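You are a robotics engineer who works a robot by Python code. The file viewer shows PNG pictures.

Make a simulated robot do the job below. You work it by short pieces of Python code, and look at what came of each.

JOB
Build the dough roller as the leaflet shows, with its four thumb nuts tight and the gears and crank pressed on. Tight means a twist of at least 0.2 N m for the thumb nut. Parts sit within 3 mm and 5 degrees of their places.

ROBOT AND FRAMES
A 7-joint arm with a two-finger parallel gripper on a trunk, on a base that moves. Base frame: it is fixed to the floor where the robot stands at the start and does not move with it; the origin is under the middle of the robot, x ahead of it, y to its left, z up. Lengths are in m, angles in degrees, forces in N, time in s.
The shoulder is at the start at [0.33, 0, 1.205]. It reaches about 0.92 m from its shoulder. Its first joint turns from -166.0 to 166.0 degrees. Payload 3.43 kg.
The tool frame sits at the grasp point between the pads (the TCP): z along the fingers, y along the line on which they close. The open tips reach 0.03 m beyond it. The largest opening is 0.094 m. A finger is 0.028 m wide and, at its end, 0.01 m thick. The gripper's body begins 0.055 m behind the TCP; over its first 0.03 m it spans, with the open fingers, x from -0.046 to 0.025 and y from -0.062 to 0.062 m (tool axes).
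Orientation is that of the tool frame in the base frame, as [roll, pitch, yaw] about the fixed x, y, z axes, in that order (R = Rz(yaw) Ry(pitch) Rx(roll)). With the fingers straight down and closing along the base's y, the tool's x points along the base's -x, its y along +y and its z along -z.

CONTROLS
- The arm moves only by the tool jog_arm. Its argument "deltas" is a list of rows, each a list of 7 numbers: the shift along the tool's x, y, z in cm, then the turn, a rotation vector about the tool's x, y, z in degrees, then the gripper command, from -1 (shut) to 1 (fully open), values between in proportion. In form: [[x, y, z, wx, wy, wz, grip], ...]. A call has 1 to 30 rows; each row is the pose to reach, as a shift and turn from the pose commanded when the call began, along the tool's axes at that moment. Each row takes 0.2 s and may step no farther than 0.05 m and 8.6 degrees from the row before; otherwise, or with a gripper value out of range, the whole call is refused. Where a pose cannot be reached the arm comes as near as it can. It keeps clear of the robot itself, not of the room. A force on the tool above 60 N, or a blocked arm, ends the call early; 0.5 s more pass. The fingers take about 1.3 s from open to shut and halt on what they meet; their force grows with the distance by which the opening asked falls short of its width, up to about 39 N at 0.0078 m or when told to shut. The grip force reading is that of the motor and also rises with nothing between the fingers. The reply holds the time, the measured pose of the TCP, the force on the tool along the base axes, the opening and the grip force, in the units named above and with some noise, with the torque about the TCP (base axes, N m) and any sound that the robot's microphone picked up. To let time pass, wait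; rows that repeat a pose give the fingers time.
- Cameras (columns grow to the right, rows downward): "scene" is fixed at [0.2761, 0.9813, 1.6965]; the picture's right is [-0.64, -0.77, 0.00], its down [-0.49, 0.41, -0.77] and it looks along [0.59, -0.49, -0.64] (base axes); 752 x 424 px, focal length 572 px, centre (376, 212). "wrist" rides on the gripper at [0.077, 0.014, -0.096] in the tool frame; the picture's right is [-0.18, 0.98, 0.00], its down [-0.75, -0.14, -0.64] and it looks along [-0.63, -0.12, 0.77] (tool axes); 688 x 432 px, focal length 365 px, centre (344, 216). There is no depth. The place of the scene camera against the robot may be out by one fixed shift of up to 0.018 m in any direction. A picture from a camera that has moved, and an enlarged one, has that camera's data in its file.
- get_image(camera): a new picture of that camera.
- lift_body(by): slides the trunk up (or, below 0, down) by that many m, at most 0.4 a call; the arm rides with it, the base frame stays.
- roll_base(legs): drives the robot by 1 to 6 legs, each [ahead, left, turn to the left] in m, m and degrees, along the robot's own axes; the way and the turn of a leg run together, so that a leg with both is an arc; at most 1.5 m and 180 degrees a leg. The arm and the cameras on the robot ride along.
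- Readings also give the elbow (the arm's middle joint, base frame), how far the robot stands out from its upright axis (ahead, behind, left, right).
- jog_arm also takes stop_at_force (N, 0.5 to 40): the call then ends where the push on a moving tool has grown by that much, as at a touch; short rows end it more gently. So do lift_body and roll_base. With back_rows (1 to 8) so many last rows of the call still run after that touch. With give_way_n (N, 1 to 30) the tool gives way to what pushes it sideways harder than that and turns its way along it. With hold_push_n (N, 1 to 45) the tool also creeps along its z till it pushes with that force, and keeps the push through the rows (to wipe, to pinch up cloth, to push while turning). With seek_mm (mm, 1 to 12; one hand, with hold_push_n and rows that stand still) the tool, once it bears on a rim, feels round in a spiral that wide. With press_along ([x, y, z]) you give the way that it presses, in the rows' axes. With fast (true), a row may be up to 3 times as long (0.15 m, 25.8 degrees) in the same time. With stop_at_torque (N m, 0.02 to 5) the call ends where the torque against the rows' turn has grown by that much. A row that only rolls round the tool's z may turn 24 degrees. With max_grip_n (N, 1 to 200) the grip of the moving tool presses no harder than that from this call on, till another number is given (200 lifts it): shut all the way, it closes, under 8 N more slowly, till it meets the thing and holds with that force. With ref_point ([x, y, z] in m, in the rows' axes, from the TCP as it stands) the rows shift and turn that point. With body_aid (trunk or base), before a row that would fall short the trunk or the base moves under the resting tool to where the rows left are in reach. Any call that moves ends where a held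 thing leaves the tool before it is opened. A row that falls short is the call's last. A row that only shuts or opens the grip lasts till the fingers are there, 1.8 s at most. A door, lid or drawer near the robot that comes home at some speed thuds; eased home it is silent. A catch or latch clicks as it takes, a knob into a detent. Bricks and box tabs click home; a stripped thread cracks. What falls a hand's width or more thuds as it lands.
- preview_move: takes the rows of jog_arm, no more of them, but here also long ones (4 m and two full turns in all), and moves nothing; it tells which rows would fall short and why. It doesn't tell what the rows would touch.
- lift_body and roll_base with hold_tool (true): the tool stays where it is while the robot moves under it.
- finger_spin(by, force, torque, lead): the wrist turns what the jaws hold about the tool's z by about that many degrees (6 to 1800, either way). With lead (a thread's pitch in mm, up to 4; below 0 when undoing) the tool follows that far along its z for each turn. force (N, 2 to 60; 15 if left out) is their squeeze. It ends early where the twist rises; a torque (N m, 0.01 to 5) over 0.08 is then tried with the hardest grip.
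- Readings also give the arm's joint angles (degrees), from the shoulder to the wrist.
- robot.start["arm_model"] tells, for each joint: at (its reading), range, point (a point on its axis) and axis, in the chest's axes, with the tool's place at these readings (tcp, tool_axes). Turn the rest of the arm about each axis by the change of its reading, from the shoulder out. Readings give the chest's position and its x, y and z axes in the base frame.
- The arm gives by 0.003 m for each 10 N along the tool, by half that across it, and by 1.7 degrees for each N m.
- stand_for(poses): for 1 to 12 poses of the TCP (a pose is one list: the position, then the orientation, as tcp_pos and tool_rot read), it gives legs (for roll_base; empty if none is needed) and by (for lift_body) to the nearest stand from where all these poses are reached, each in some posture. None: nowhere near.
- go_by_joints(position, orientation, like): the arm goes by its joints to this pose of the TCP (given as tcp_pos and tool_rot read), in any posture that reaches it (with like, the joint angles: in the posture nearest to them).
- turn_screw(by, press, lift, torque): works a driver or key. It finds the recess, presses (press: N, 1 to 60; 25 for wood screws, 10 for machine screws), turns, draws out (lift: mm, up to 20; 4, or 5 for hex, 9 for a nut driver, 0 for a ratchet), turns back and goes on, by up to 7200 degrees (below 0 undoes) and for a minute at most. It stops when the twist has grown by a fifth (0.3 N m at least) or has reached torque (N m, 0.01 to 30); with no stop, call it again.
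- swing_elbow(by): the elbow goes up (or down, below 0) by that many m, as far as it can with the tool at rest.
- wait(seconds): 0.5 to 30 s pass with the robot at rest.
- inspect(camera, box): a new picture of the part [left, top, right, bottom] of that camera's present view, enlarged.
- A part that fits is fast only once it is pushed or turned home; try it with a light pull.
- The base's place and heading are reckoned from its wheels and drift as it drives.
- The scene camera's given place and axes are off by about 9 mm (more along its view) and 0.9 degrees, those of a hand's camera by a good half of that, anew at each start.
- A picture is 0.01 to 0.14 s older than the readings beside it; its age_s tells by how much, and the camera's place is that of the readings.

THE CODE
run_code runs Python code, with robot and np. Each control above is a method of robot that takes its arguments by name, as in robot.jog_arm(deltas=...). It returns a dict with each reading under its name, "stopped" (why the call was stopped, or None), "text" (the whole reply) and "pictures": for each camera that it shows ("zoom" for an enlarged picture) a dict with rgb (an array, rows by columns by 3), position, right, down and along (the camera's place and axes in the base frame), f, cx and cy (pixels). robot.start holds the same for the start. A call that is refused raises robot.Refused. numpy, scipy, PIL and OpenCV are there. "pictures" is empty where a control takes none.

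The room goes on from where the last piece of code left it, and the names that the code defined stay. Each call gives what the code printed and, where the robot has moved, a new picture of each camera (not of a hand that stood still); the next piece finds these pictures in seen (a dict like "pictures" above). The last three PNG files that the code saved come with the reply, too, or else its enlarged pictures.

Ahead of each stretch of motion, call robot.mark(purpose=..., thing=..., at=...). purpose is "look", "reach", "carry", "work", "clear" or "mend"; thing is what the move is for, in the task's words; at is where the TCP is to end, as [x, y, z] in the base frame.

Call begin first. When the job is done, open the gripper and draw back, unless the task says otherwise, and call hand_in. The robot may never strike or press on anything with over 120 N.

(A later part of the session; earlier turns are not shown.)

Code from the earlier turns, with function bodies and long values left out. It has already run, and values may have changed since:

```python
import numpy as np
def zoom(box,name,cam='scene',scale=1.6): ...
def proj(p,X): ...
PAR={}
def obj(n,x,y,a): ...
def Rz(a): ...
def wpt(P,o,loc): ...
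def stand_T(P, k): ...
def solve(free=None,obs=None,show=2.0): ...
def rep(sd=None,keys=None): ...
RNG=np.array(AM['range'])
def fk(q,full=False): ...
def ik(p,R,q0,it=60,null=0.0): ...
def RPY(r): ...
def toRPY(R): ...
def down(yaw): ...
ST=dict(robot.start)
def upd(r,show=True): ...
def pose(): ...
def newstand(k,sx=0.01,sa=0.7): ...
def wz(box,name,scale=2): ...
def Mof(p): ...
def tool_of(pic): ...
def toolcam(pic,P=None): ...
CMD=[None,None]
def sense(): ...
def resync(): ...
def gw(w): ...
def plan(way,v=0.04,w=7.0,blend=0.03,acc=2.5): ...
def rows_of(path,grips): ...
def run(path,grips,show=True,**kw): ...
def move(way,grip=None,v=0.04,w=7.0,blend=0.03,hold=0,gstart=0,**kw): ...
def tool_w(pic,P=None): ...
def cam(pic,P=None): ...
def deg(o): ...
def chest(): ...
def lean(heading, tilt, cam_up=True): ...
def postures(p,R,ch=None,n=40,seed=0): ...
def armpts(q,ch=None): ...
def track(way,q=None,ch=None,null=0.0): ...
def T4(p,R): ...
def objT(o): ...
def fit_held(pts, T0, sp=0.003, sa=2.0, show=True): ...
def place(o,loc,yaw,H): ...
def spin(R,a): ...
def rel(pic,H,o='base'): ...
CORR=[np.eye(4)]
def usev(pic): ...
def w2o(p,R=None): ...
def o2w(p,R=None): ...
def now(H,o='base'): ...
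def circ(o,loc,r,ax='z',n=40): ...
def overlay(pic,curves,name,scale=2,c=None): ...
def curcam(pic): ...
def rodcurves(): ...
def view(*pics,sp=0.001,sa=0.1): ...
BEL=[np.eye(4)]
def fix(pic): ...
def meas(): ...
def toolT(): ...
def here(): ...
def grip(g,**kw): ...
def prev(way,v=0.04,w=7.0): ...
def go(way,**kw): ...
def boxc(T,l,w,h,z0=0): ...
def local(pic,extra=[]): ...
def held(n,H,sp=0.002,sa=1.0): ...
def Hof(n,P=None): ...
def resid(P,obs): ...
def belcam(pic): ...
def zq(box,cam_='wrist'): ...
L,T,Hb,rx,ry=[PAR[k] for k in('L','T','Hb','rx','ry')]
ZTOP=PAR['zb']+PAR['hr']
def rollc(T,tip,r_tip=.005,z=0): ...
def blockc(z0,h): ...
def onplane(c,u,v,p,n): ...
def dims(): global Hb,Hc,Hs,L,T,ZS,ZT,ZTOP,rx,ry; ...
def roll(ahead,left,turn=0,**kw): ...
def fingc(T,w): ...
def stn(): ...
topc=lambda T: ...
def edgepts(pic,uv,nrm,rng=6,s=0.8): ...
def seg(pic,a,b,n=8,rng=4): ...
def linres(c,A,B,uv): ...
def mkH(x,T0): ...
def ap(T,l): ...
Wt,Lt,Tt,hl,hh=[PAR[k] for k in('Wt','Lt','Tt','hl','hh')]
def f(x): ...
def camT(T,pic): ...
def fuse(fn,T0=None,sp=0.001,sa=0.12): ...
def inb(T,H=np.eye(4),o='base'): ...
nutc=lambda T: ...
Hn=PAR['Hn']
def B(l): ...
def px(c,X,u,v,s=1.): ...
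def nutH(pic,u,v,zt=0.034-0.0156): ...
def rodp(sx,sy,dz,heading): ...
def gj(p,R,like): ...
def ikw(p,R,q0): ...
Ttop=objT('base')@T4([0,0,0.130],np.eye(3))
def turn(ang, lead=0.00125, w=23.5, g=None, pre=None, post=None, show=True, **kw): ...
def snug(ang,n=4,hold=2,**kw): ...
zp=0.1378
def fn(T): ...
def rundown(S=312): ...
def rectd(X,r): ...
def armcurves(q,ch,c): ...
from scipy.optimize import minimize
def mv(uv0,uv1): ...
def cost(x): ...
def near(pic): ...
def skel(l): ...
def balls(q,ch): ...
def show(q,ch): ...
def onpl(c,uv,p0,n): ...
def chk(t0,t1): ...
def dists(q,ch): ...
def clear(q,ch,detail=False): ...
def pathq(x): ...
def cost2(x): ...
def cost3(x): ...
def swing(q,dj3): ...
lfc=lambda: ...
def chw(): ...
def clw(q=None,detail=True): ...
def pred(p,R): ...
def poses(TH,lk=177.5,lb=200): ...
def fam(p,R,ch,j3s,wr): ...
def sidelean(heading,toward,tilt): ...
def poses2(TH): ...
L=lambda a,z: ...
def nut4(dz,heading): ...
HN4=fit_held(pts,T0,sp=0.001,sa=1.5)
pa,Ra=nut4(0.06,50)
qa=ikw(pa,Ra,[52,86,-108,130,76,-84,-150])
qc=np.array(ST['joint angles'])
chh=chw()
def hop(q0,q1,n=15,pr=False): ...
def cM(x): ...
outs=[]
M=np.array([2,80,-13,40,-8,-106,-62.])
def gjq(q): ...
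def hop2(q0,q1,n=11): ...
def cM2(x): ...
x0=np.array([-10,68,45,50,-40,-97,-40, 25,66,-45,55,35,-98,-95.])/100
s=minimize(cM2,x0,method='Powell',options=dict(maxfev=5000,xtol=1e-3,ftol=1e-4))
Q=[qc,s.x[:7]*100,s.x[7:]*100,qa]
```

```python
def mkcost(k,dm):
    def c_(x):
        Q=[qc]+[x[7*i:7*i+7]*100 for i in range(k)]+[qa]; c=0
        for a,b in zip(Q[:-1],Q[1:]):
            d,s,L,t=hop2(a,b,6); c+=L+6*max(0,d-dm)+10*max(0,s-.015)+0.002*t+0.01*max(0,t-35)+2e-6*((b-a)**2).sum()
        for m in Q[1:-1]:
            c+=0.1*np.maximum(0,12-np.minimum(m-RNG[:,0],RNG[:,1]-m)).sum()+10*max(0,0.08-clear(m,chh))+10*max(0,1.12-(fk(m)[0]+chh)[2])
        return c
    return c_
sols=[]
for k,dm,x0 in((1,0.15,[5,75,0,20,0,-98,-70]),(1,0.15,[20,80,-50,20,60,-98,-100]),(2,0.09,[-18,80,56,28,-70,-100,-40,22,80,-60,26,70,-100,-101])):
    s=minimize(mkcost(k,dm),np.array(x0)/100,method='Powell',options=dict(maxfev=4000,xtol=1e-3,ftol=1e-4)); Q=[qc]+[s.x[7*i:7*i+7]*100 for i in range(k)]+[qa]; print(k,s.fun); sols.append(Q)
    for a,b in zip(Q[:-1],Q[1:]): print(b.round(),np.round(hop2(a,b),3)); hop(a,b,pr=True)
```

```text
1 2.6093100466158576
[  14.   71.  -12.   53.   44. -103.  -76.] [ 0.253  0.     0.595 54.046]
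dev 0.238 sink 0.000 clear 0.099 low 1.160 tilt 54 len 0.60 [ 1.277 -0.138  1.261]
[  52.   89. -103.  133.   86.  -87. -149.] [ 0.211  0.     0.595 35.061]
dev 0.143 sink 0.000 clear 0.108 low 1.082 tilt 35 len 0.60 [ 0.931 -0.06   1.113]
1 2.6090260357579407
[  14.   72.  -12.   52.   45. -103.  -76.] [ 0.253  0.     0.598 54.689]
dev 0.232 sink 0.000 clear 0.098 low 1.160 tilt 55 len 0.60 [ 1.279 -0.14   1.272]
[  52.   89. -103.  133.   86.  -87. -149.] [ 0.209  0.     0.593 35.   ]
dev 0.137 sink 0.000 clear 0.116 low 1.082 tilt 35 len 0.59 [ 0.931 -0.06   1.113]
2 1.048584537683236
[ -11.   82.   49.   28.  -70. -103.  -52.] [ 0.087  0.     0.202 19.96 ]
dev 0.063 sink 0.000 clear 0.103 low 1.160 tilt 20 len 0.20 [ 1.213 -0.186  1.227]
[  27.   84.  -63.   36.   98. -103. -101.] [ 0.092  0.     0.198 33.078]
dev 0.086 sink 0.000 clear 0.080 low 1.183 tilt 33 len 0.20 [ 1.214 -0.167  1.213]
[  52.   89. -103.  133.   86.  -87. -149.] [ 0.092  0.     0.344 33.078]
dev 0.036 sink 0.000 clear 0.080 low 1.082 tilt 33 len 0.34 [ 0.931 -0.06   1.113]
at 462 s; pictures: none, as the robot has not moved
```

```python
Q=sols[2]
for q in Q[1:3]:
    r=gjq(q); print(clw(),np.round(hop2(np.array(ST['joint angles']),Q[2]),3))
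r=gj(pa,Ra,qa)
print(here(),chw())
W66=wz([0,0,688,432],'a.png')
overlay(W66,rodcurves()+topc(Ttop),'b.png',c=belcam(W66))
```

```text
Traceback (most recent call last):
  File "code164", line 3, in <module>
    r=gjq(q); print(clw(),np.round(hop2(np.array(ST['joint angles']),Q[2]),3))
  File "code161", line 4, in gjq
    r=upd(robot.go_by_joints(position=[float(x) for x in chest()+ax@p],orientation=[float(x) for x in toRPY(ax@R)],like=[float(x) for x in q])); sense(); BEL[0]=meas(); return r
          ~~~~~~~~~~~~~~~~~~^^^^^^^^^^^^^^^^^^^^^^^^^^^^^^^^^^^^^^^^^^^^^^^^^^^^^^^^^^^^^^^^^^^^^^^^^^^^^^^^^^^^^^^^^^^^^^^^^^^^^^^^^^^^^^^^^^
Refused: it found no way there; nothing moved
at 462 s; pictures: scene, wrist
```

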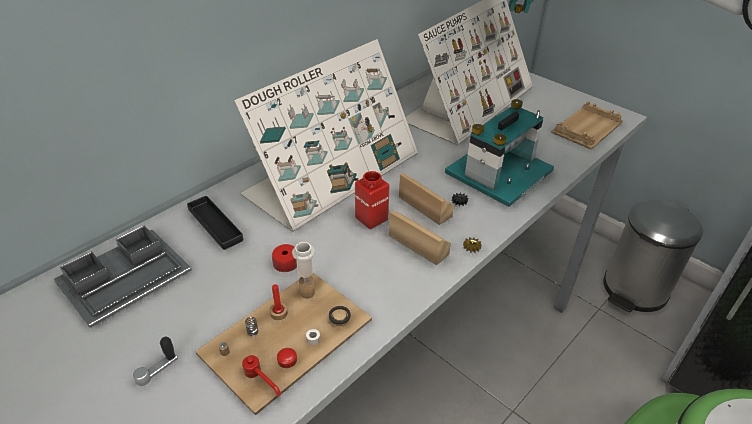

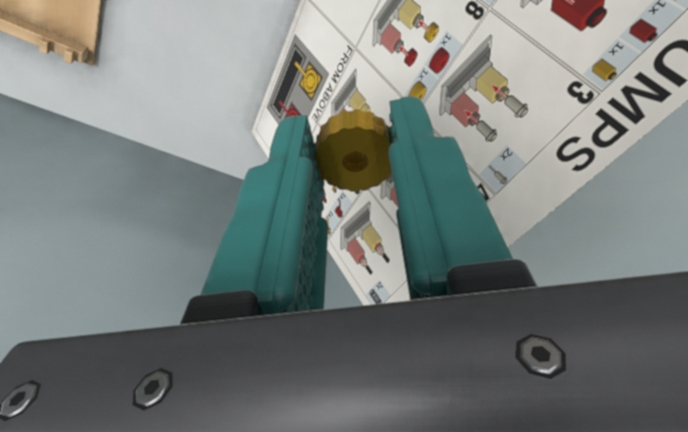

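```python
p0,R0=here(); CMD[0],CMD[1]=w2o(p0,R0)
hd=290
pm,Rm=nut4(0.05,235); pa,Ra=nut4(0.011,hd)
way=[(pm+[0.03,-0.02,0.01],Rm),(pa+[0,0,0.012],nut4(0,hd-8)[1]),(pa,Ra)]
q=track([w2o(p,R) for p,R in way])
r=go(way,v=0.035,w=8.4,blend=0.02,hold=2)
W66=wz([0,0,688,432],'a.png')
overlay(W66,rodcurves()+topc(Ttop)+nutc(toolT()@HN4),'b.png',c=belcam(W66)); Z66=zoom([480,75,570,135],'c.png','scene',2)
```

```text
short at 22 0.009 [ -39.  111.  132.  113.  -93.  -52. -172.]
  short at 23 0.019 [ -39.  111.  133.  113.  -93.  -51. -172.]
[ -39.  111.  133.  113.  -93.  -51. -172.] {'sh': array([ 0.55, -0.08,  1.39]), 'el': array([0.85, 0.12, 1.5 ]), 'f0': array([0.92, 0.07, 1.43]), 'f6': array([ 0.99, -0.07,  1.27]), 'wr': array([ 0.93, -0.09,  1.27]), 'tcp': array([ 0.93, -0.06,  1.06])}
t 467.2 p [0.9277, -0.0643, 1.0645] rot [-177.7, 7.5, -69.1] F [1.5, 0.2, 0.1] T [-0.03, -0.02, 0.0] w 0.0257 gf 18.6 q [-58.7, 70.0, 94.8, 113.9, -65.7, -100.5, -165.8] elb [0.7684, 0.1964, 1.263]
['mean force: [0.27, 0.23, -0.49]', "joints allow a turn about the tool's z of: [120.0, -10.0]"]
  cam-tool [ 0.9267 -0.0625  1.0668] [-177.58    7.65  -69.21] err mm [-0.2  2.   3.1] deg [ 0.13 -0.02  0.08]
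at 467 s; pictures: scene, wrist, a.png, b.png, c.png
```

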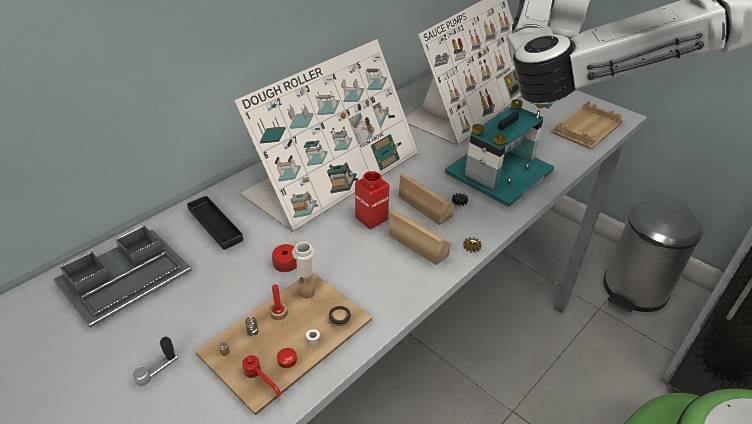

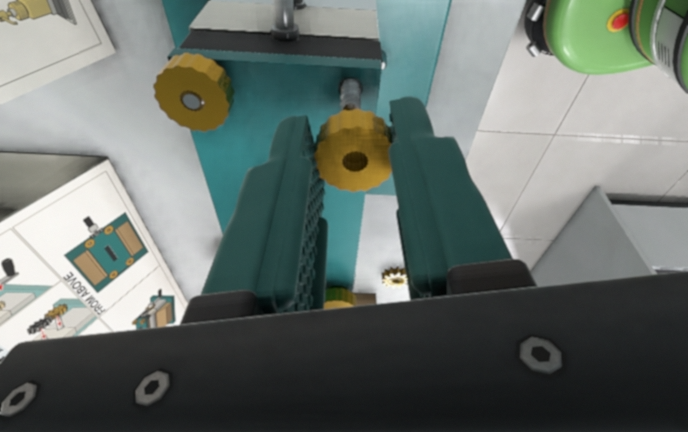

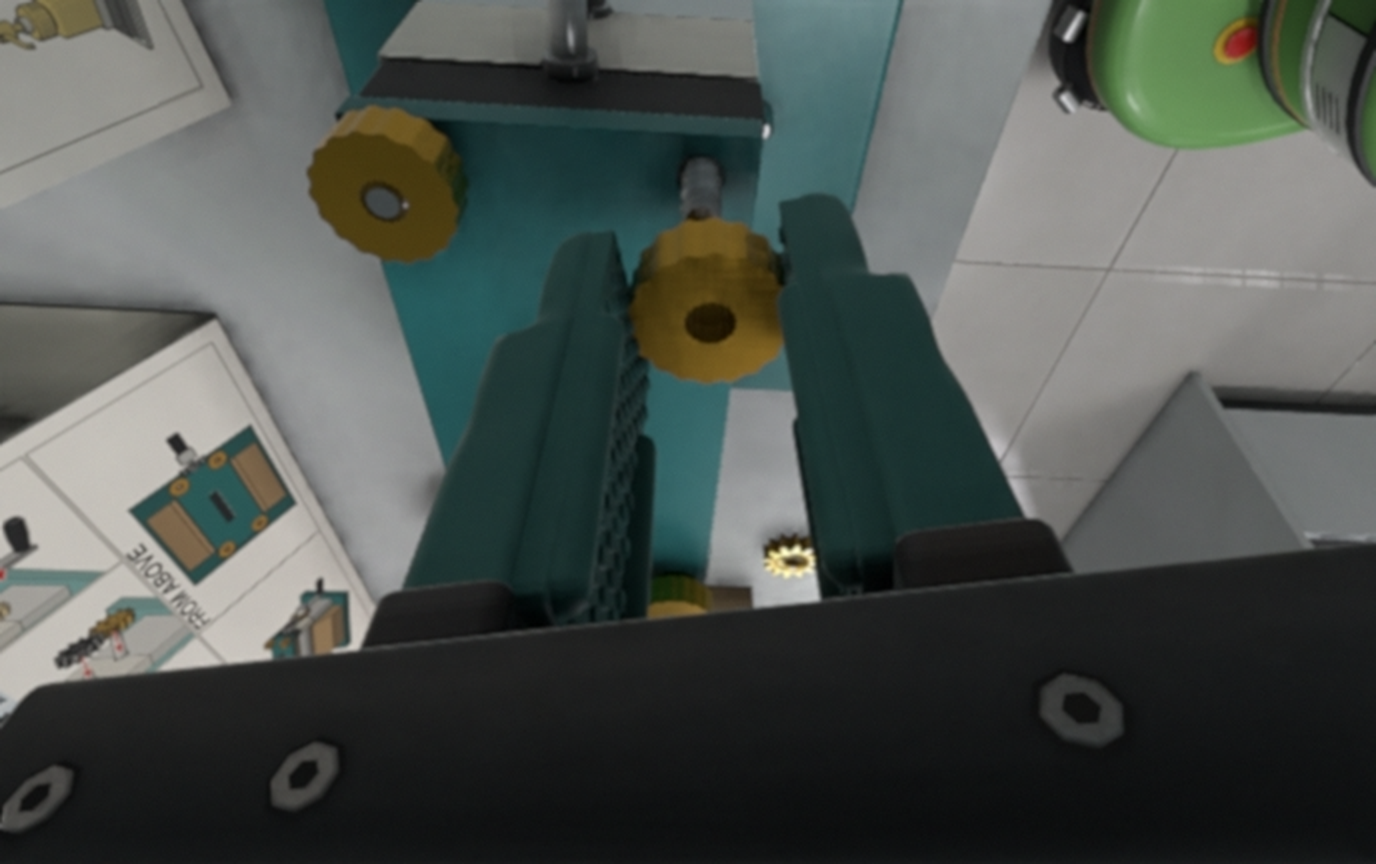

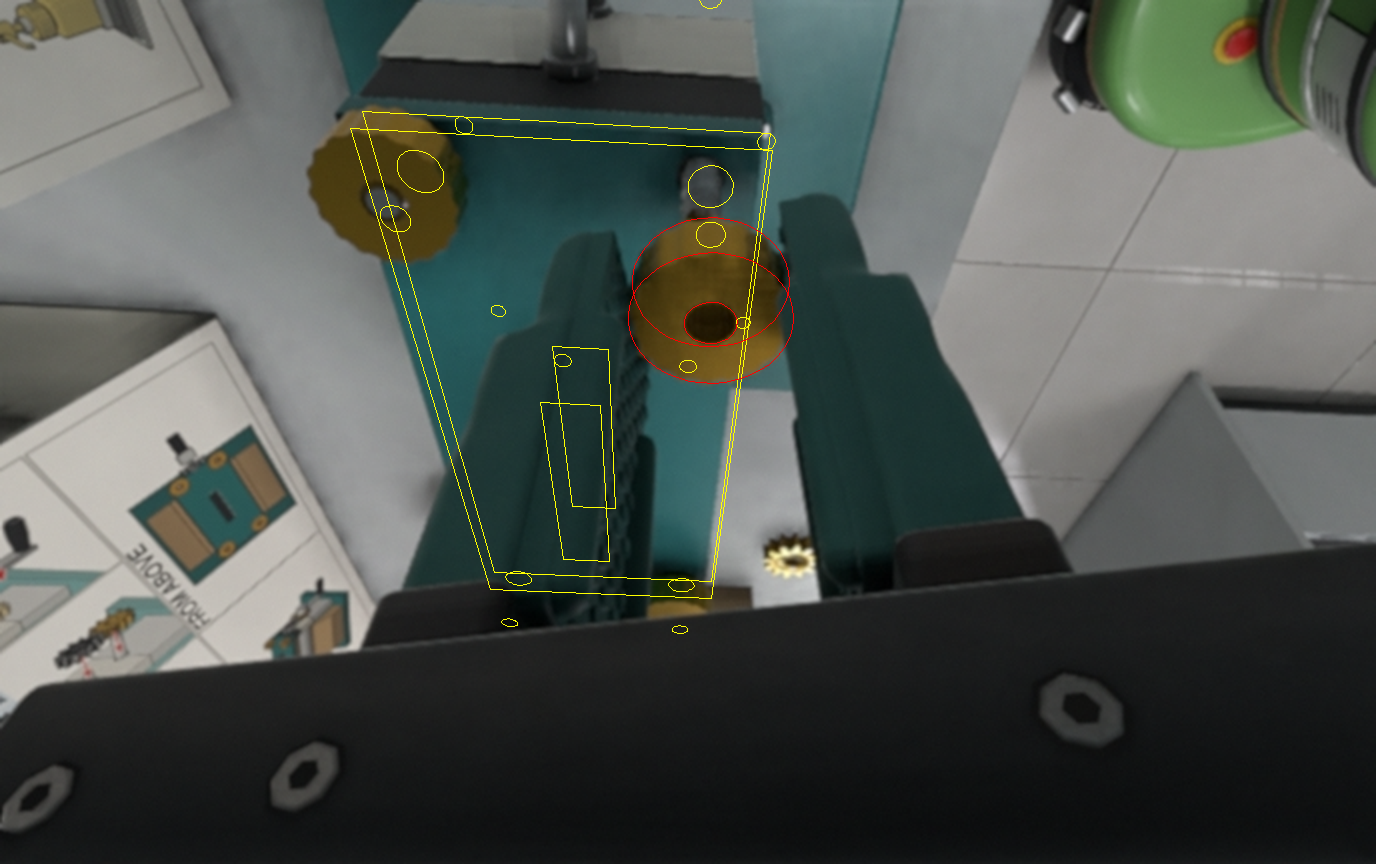

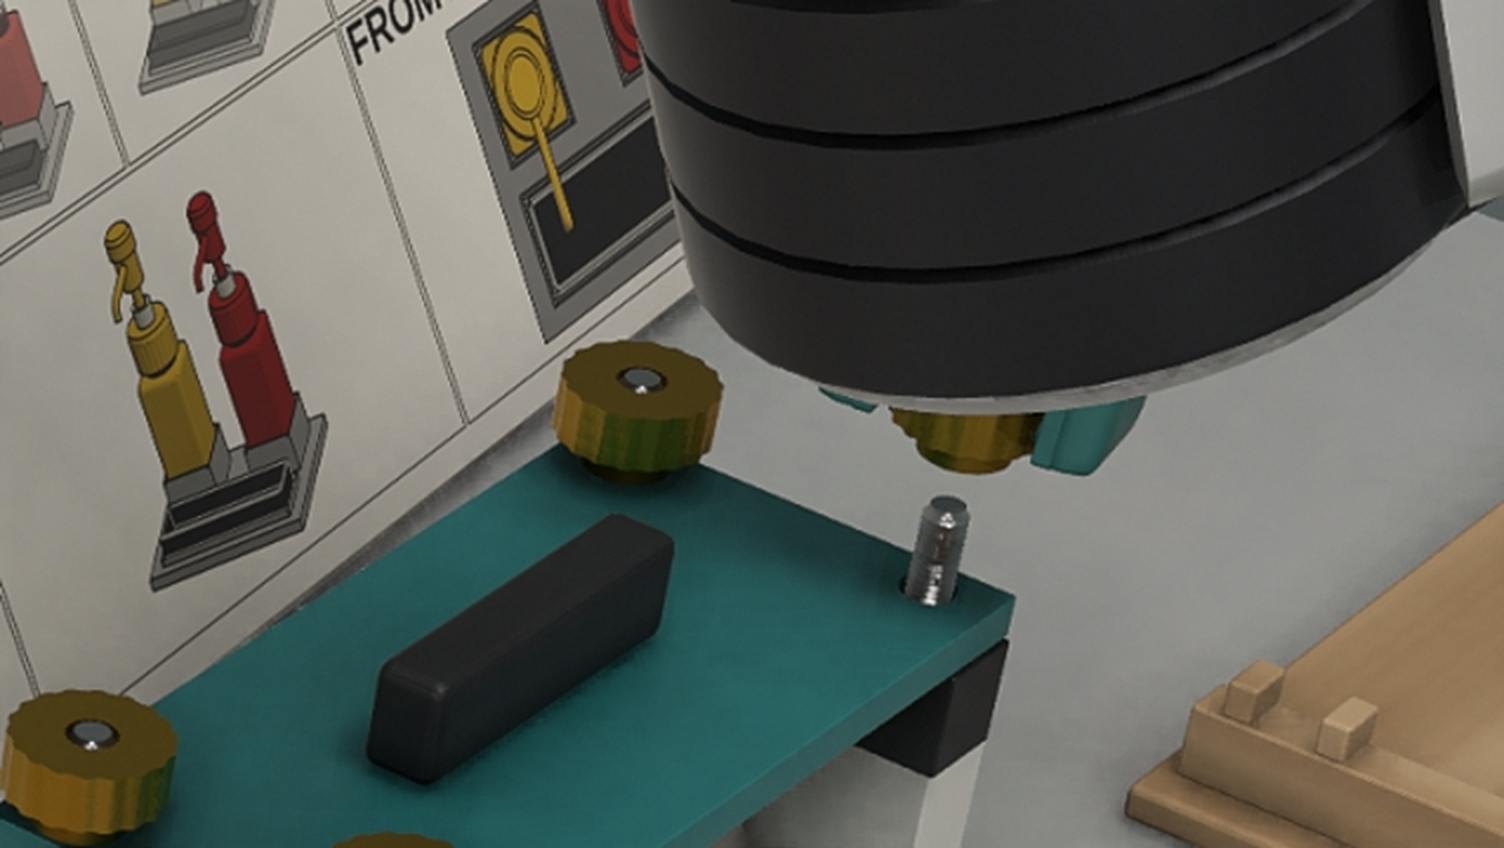

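```python
W66a=wz([150,10,420,195],'a.png')
```

```text
at 467 s; pictures: a.png
```

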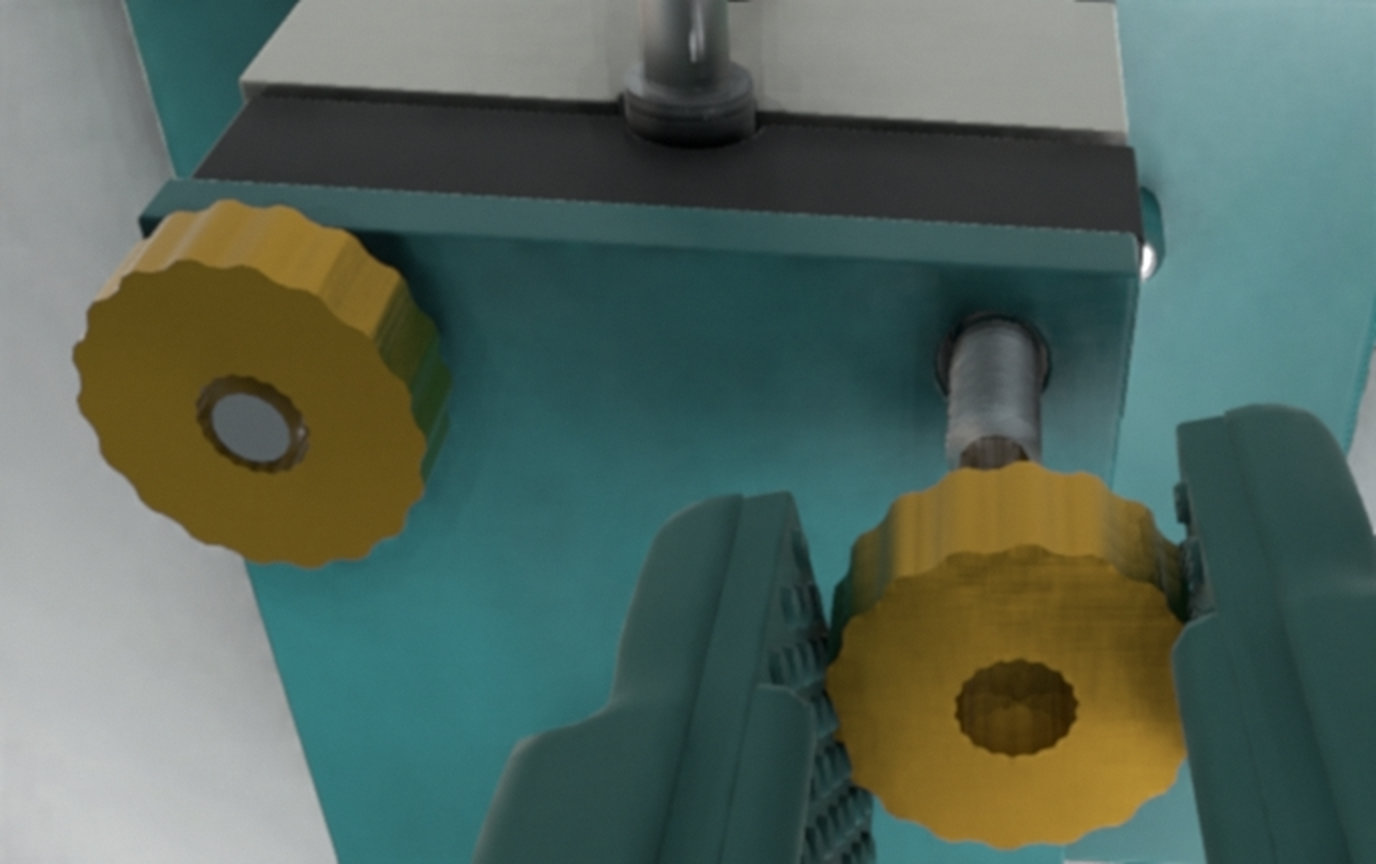

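```python
hx=down(hd)[:,0]
def fn(T):
    a=camT(T,W66a)
    return [px(a,B([rx,-ry,ZTOP]),251,427),px(a,B([-rx,-ry,ZTOP])+hx*0.0028,994,436),px(a,B([-rx,-ry,zp]),993,365,3),px(a,B([Wt/2,-Lt/2,zp]),139,218,4),px(a,B([-Wt/2,-Lt/2,zp]),1139,272,4),
       px(camT(T,W66),wpt(PAR,'gb',[0,0,0.012]),793,561,1.5)]
T=fuse(fn,sp=np.array([.006,.006,.001]),sa=np.array([.12,.12,.4])); inb(T,HN4)
CORR[0]=T@np.linalg.inv(meas())@CORR[0]; BEL[0]=T
print(proj(cam(Z66),ap(T@HN4,[0,0,0]))*2,proj(cam(Z66),B([-rx,-ry,ZTOP]))*2,proj(toolcam(W66a),ap(HN4,[0,0,Hn]))*2)
r=go([nut4(0.003,hd-1),nut4(-0.0145,hd-1)],v=0.003,blend=0.001,stop_at_force=5,hold=1)
inb(BEL[0],HN4); inb(meas(),HN4)
W67=wz([150,10,420,195],'a.png');Z67=zoom([480,75,570,135],'c.png','scene',2)
```

```text
fuse [-2.3  1.4 -1.4] [0.02 0.04 0.01] [ 0.4  0.2 -1.   0.1  1.  -1.1  0.8 -0.3  0.7 -0.2 -0.4  0.8]
in base [-31.7 -77.3 166.9] [ -0.04   0.07 -88.41]
[961.9854 453.6709] [947.8996 504.971 ] [1016.6583  708.7291]
STOPPED: stopped in row 12: the force on the tool changed by as much as was asked; the commanded pose now lies on the row's line, as far along as the tool got
t 470.2 p [0.9284, -0.0639, 1.0393] rot [-177.9, 7.7, -70.4] F [-1.1, 0.6, 1.6] T [0.0, 0.04, 0.02] w 0.0257 gf 18.6 q [-58.5, 68.5, 97.4, 111.8, -63.3, -98.2, -164.0] elb [0.767, 0.1921, 1.2565]
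["joints allow a turn about the tool's z of: [130.0, -20.0]", "stopped in row 12: the force on the tool changed by as much as was asked; the commanded pose now lies on the row's line, as far along as the tool got"]
  cam-tool [ 0.9299 -0.0654  1.0421] [-177.94    7.77  -70.25] err mm [0. 0. 0.] deg [0. 0. 0.]
in base [-30.  -80.1 141.9] [  0.    -0.   -89.55]
in base [-30.1 -78.7 142. ] [ -0.35   0.16 -89.54]
at 470 s; pictures: scene, wrist, a.png, c.png
```

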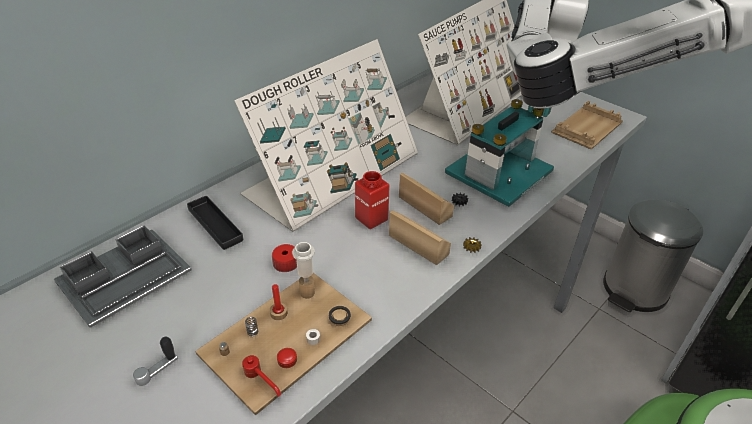

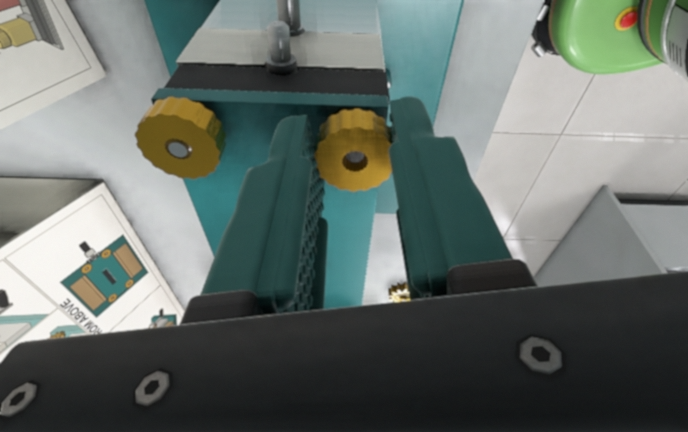

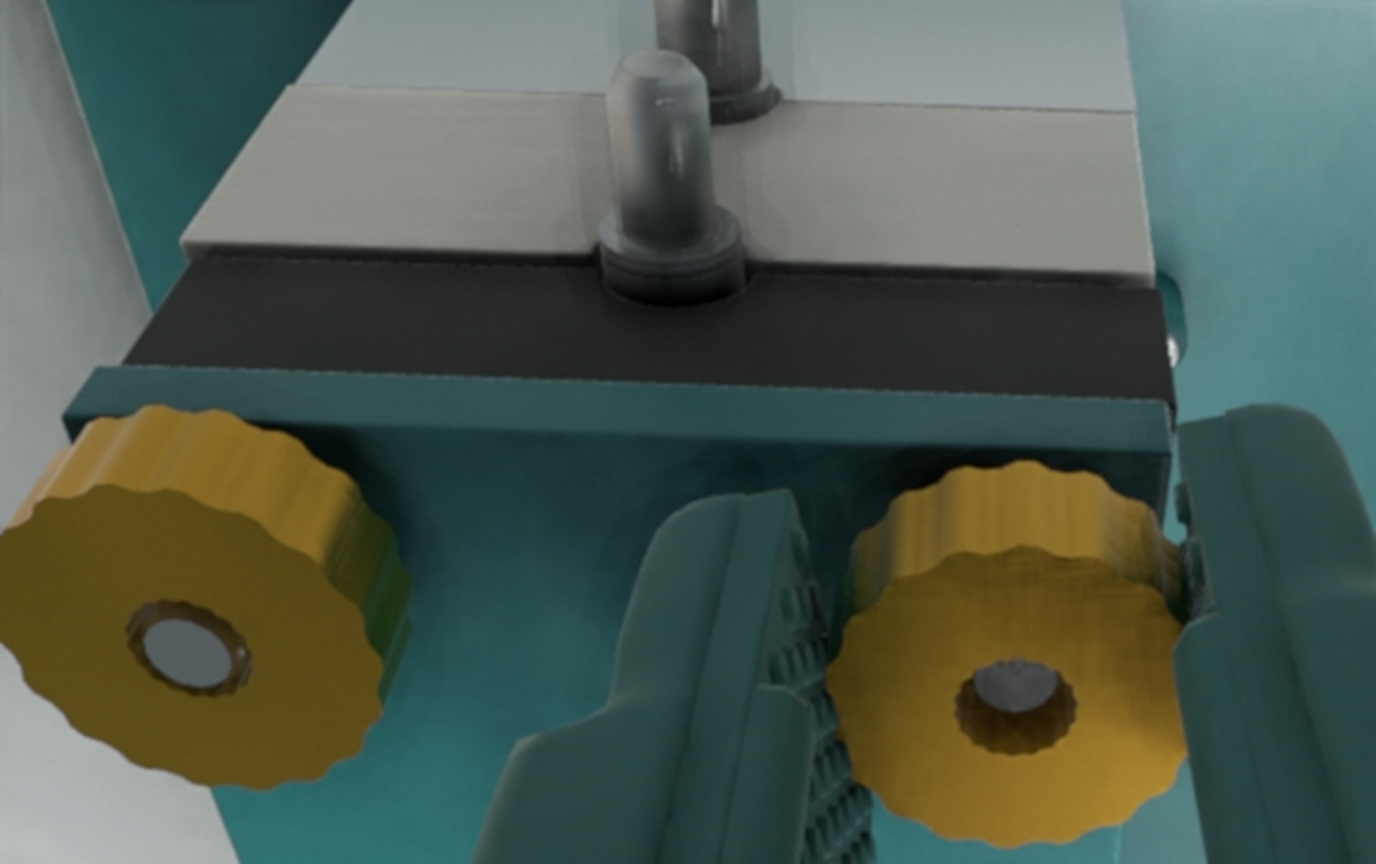

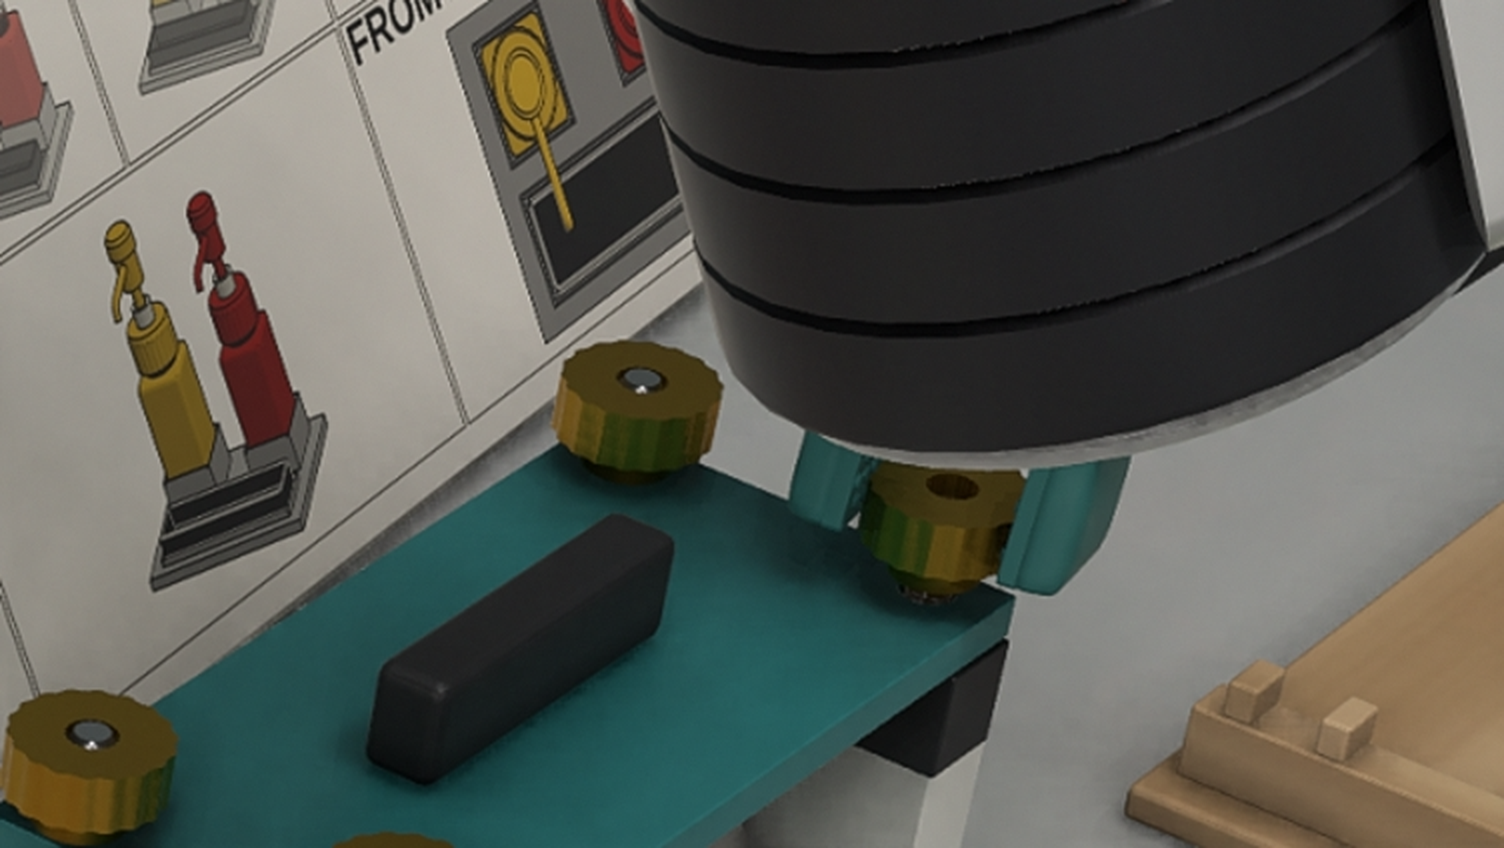

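```python
robot.mark(purpose='work',thing='thumb nut',at=[float(x) for x in B([-rx,-ry,0.138+0.034])])
HN=T4([0,0,0.034],np.diag([1.,-1,-1]))
grip(gw(0.036))
r=go([(B([-rx,-ry,0.1425+0.034]),down(283))],v=0.004,w=4,hold=1)
W68=wz([260,5,450,205],'a.png'); H_=nutH(W68,688,680,0.0184)
overlay(W68,nutc(toolT()@HN),'b.png',c=belcam(W68))
```

```text
t 470.9 p [0.9286, -0.0637, 1.0389] rot [-178.0, 7.6, -70.3] F [0.6, 0.2, 0.3] T [0.01, 0.01, 0.03] w 0.0356 gf 0.1 q [-58.5, 68.4, 97.4, 111.7, -63.3, -98.1, -163.9] elb [0.767, 0.1921, 1.2565]
['mean force: [-0.14, -0.13, 0.79]', "joints allow a turn about the tool's z of: [130.0, -20.0]"]
  cam-tool [ 0.9302 -0.0653  1.0418] [-177.95    7.76  -70.24] err mm [1.  0.6 1.1] deg [0.13 0.41 0.1 ]
t 472.2 p [0.9285, -0.0612, 1.0382] rot [179.9, 0.0, -76.4] F [-0.4, 0.5, -0.2] T [0.01, 0.02, -0.03] w 0.0356 gf 0.1 q [-63.8, 66.9, 97.1, 111.9, -66.2, -92.5, -152.9] elb [0.7375, 0.2089, 1.2462]
["joints allow a turn about the tool's z of: [160.0, -30.0]"]
  cam-tool [ 0.9295 -0.0609  1.0387] [179.8    0.16 -76.31] err mm [ 0.8  1.  -0.8] deg [0.13 0.26 0.14]
nut in tool [-0.2 -0.1 18.4]
at 472 s; pictures: scene, wrist, a.png, b.png
```

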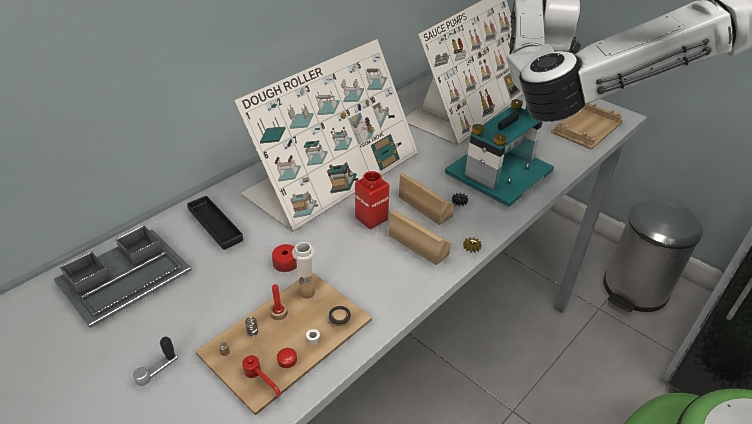

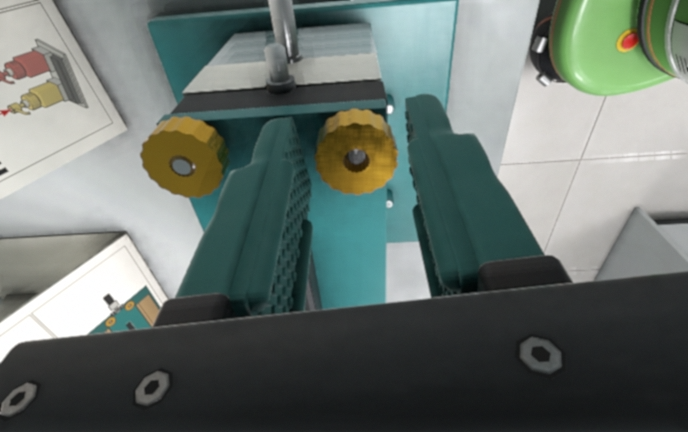

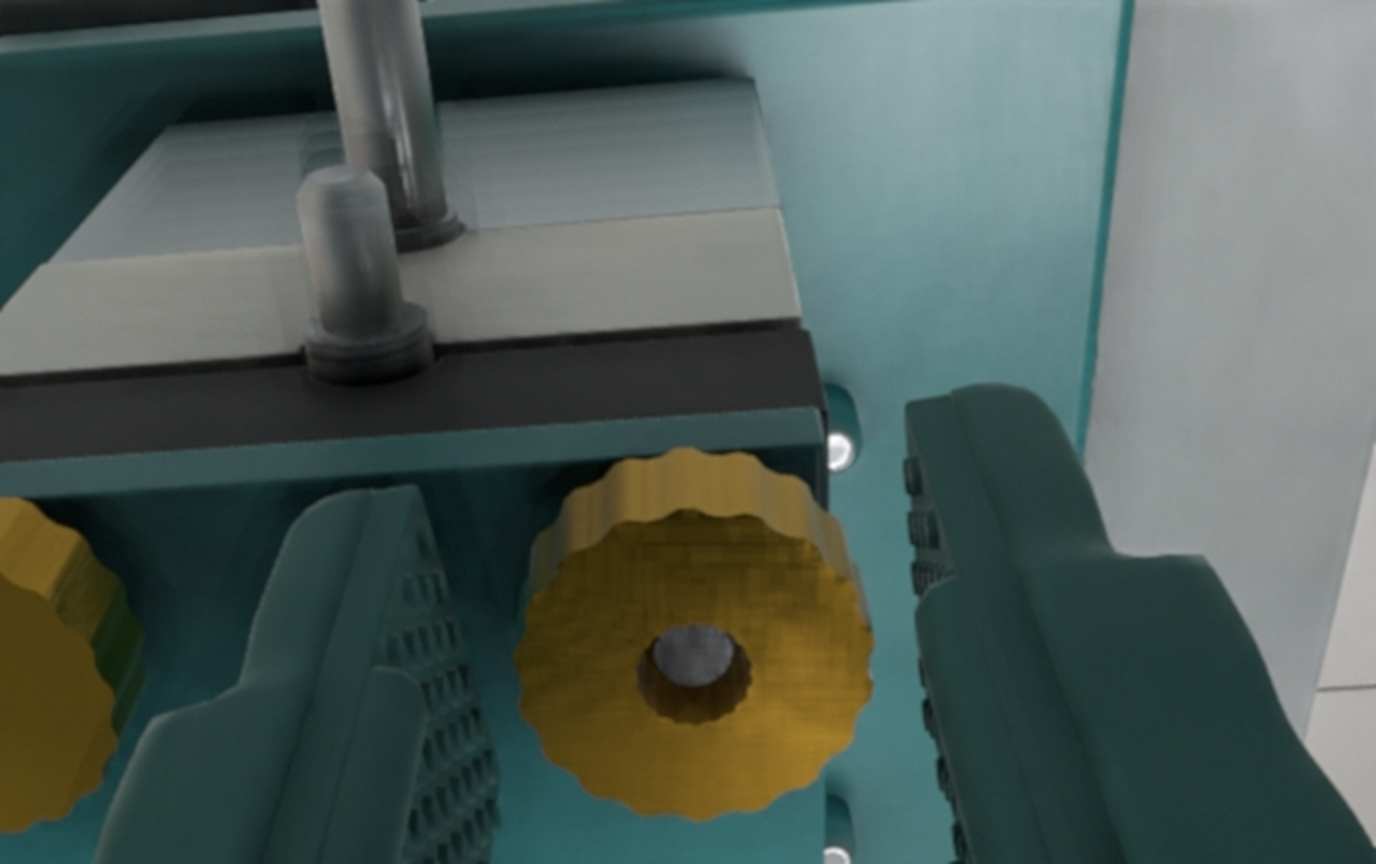

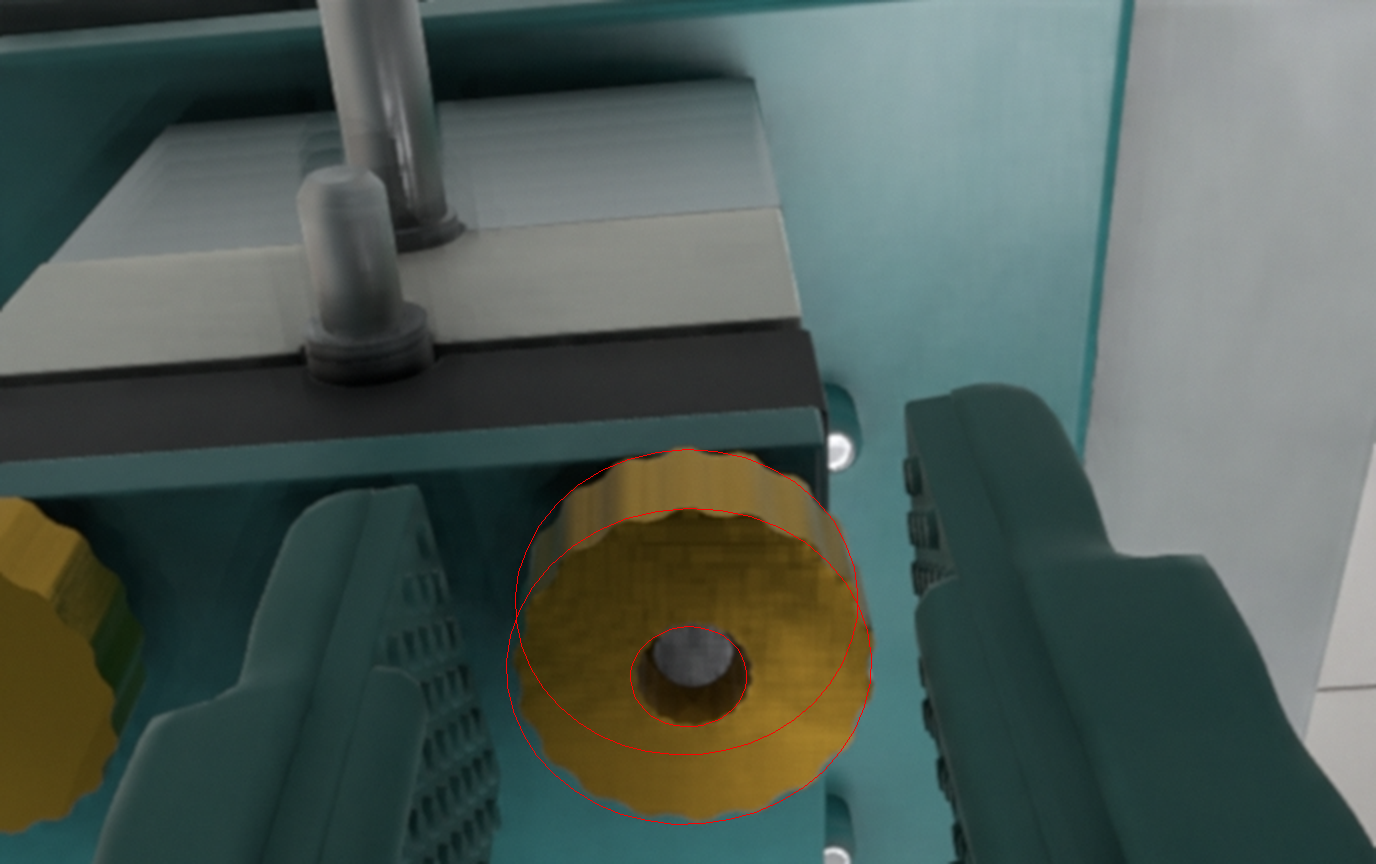

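```python
import inspect as _i
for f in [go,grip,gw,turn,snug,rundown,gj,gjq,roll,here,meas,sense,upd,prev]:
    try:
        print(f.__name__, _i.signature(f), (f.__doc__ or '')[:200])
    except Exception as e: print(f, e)
for S in [160,240,300,312]:
    n=int(np.ceil(S/20))
    rows=[[0,0,0,0,0,S*(i+1)/n,-1] for i in range(n)]
    try:
        r=robot.preview_move(deltas=rows)
        print(S, r['text'][:600])
    except Exception as e: print(S,'ERR',e)
```

```text
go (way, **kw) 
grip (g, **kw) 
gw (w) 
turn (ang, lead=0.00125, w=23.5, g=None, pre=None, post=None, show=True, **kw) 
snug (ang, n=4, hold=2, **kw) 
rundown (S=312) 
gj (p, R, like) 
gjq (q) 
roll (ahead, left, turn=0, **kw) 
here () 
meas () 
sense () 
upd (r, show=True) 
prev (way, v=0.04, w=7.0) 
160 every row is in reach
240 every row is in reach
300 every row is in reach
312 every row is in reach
at 472 s; pictures: scene, wrist
```

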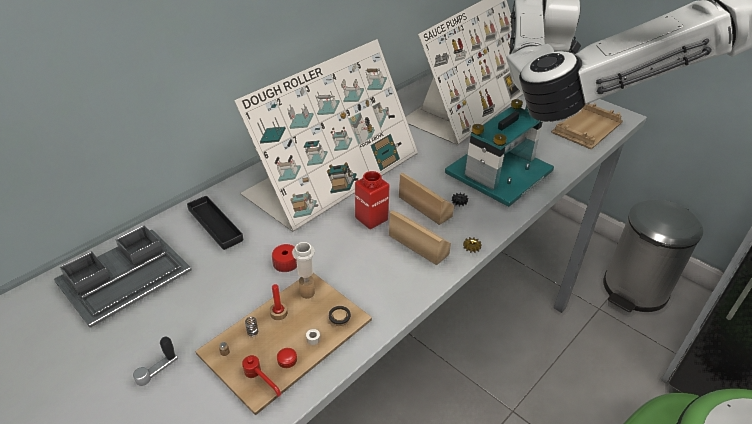

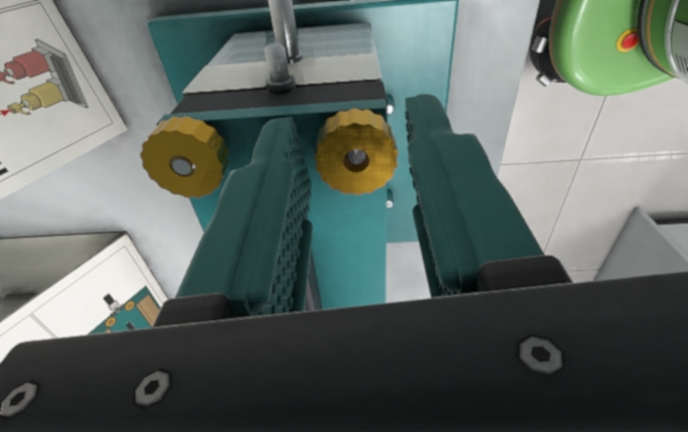

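```python
robot.mark(purpose='work',thing='thumb nut (front right)',at=[0.9285,-0.061,1.034])
r=grip(-1,max_grip_n=20)
r=turn(312,stop_at_torque=0.17)
print(r['text'])
```

```text
t 473.8 p [0.9284, -0.0612, 1.0378] rot [179.6, 0.1, -76.3] F [-0.7, 0.3, 0.2] T [0.01, 0.01, 0.02] w 0.0261 gf 16.8 q [-63.9, 66.8, 97.0, 111.7, -66.3, -92.5, -152.9] elb [0.7375, 0.2089, 1.2462]
['mean force: [-0.47, 0.13, 0.04]', "joints allow a turn about the tool's z of: [160.0, -30.0]"]
  cam-tool [ 0.9282 -0.0606  1.0395] [179.59   0.16 -76.37] err mm [-0.6  1.3  0.1] deg [0.08 0.47 0.08]
t 477.2 p [0.9278, -0.0613, 1.0363] rot [-179.9, 0.3, -28.6] F [-1.5, -0.5, 0.0] T [0.01, -0.02, 0.06] w 0.0255 gf 18.6 q [-58.1, 84.4, 110.3, 111.1, -77.1, -73.6, 152.2] elb [0.7816, 0.2125, 1.3466]
["joints allow a turn about the tool's z of: [10.0, -340.0]"]
time: 477.2
tcp_pos: [0.9278, -0.0613, 1.0363]
tool_rot: [-179.9, 0.3, -28.6]
contact_force: [-1.5, -0.5, 0.0]
torque: [0.01, -0.02, 0.06]
gripper_width: 0.0255
grasp_force: 18.6
joint angles: [-58.1, 84.4, 110.3, 111.1, -77.1, -73.6, 152.2]
elbow: [0.7816, 0.2125, 1.3466]
joints allow a turn about the tool's z of: [10.0, -340.0]
trunk travel left (down, up): [-0.59, 0.02]
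robot x, y, heading: [0.2224, -0.0752, -0.3]
stands out: [0.812, 0.45, 0.369, 0.345]
chest position: [0.5525, -0.0796, 1.3936]
chest axes: [[1.0, -0.0063, -0.0002], [0.0063, 1.0, -0.0001], [0.0002, 0.0001, 1.0]]
at 477 s; pictures: scene, wrist
```

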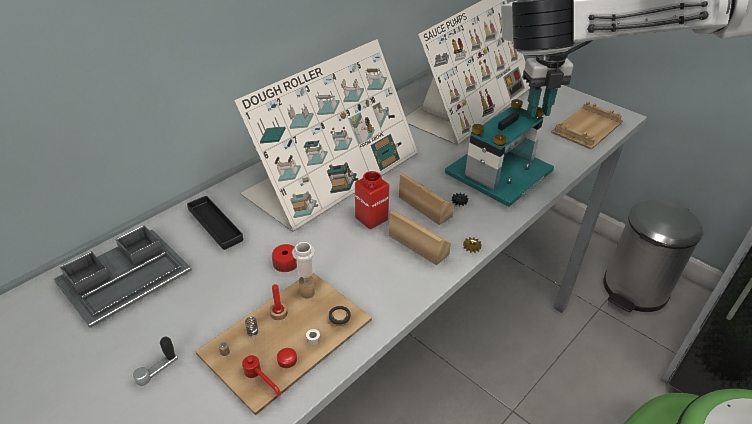

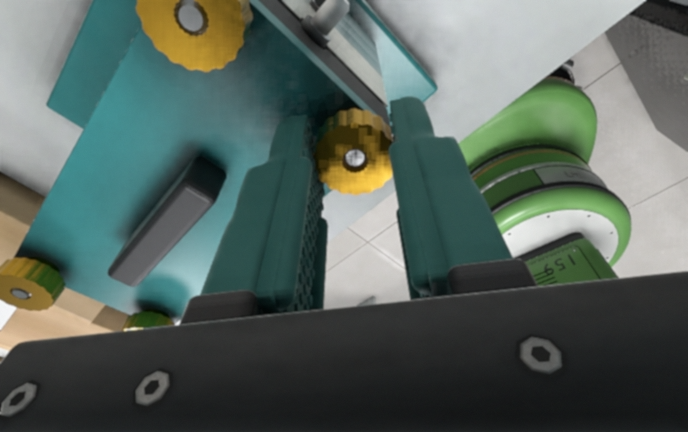

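```python
tot=312
for k in range(2):
    r=turn(-312,lead=0,pre=gw(0.036),post=-1)
    r=turn(312,stop_at_torque=0.17)
    print(r['stopped'])
    if r['stopped']: break
```

```text
t 482.8 p [0.9287, -0.0601, 1.0387] rot [179.7, -0.3, -76.3] F [-1.4, -0.3, 1.2] T [-0.02, 0.03, 0.0] w 0.0262 gf 18.8 q [-65.9, 56.4, 89.5, 112.5, -59.0, -102.6, -147.0] elb [0.7172, 0.1905, 1.188]
["joints allow a turn about the tool's z of: [220.0, -30.0]"]
t 486.2 p [0.9273, -0.0615, 1.0374] rot [179.7, 0.3, -28.7] F [-0.5, -1.4, 1.6] T [-0.09, -0.01, 0.01] w 0.0255 gf 17.6 q [-58.2, 83.9, 110.9, 110.5, -76.9, -73.0, 153.0] elb [0.7788, 0.2123, 1.3477]
["joints allow a turn about the tool's z of: [0.0, -340.0]"]
None
t 491.2 p [0.9282, -0.0612, 1.0368] rot [179.6, -0.1, -76.4] F [-3.3, 0.5, 0.7] T [0.0, -0.04, 0.01] w 0.0263 gf 18.5 q [-66.0, 55.8, 89.8, 112.0, -58.2, -102.5, -146.5] elb [0.7152, 0.1864, 1.1899]
["joints allow a turn about the tool's z of: [220.0, -30.0]"]
t 494.6 p [0.9269, -0.0604, 1.0359] rot [179.8, 0.5, -28.7] F [-2.8, -1.8, 0.3] T [0.04, 0.04, 0.03] w 0.0263 gf 18.6 q [-57.8, 84.9, 111.4, 110.6, -77.6, -72.3, 152.6] elb [0.7824, 0.2152, 1.3516]
["joints allow a turn about the tool's z of: [0.0, -340.0]"]
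None
at 495 s; pictures: scene, wrist
```

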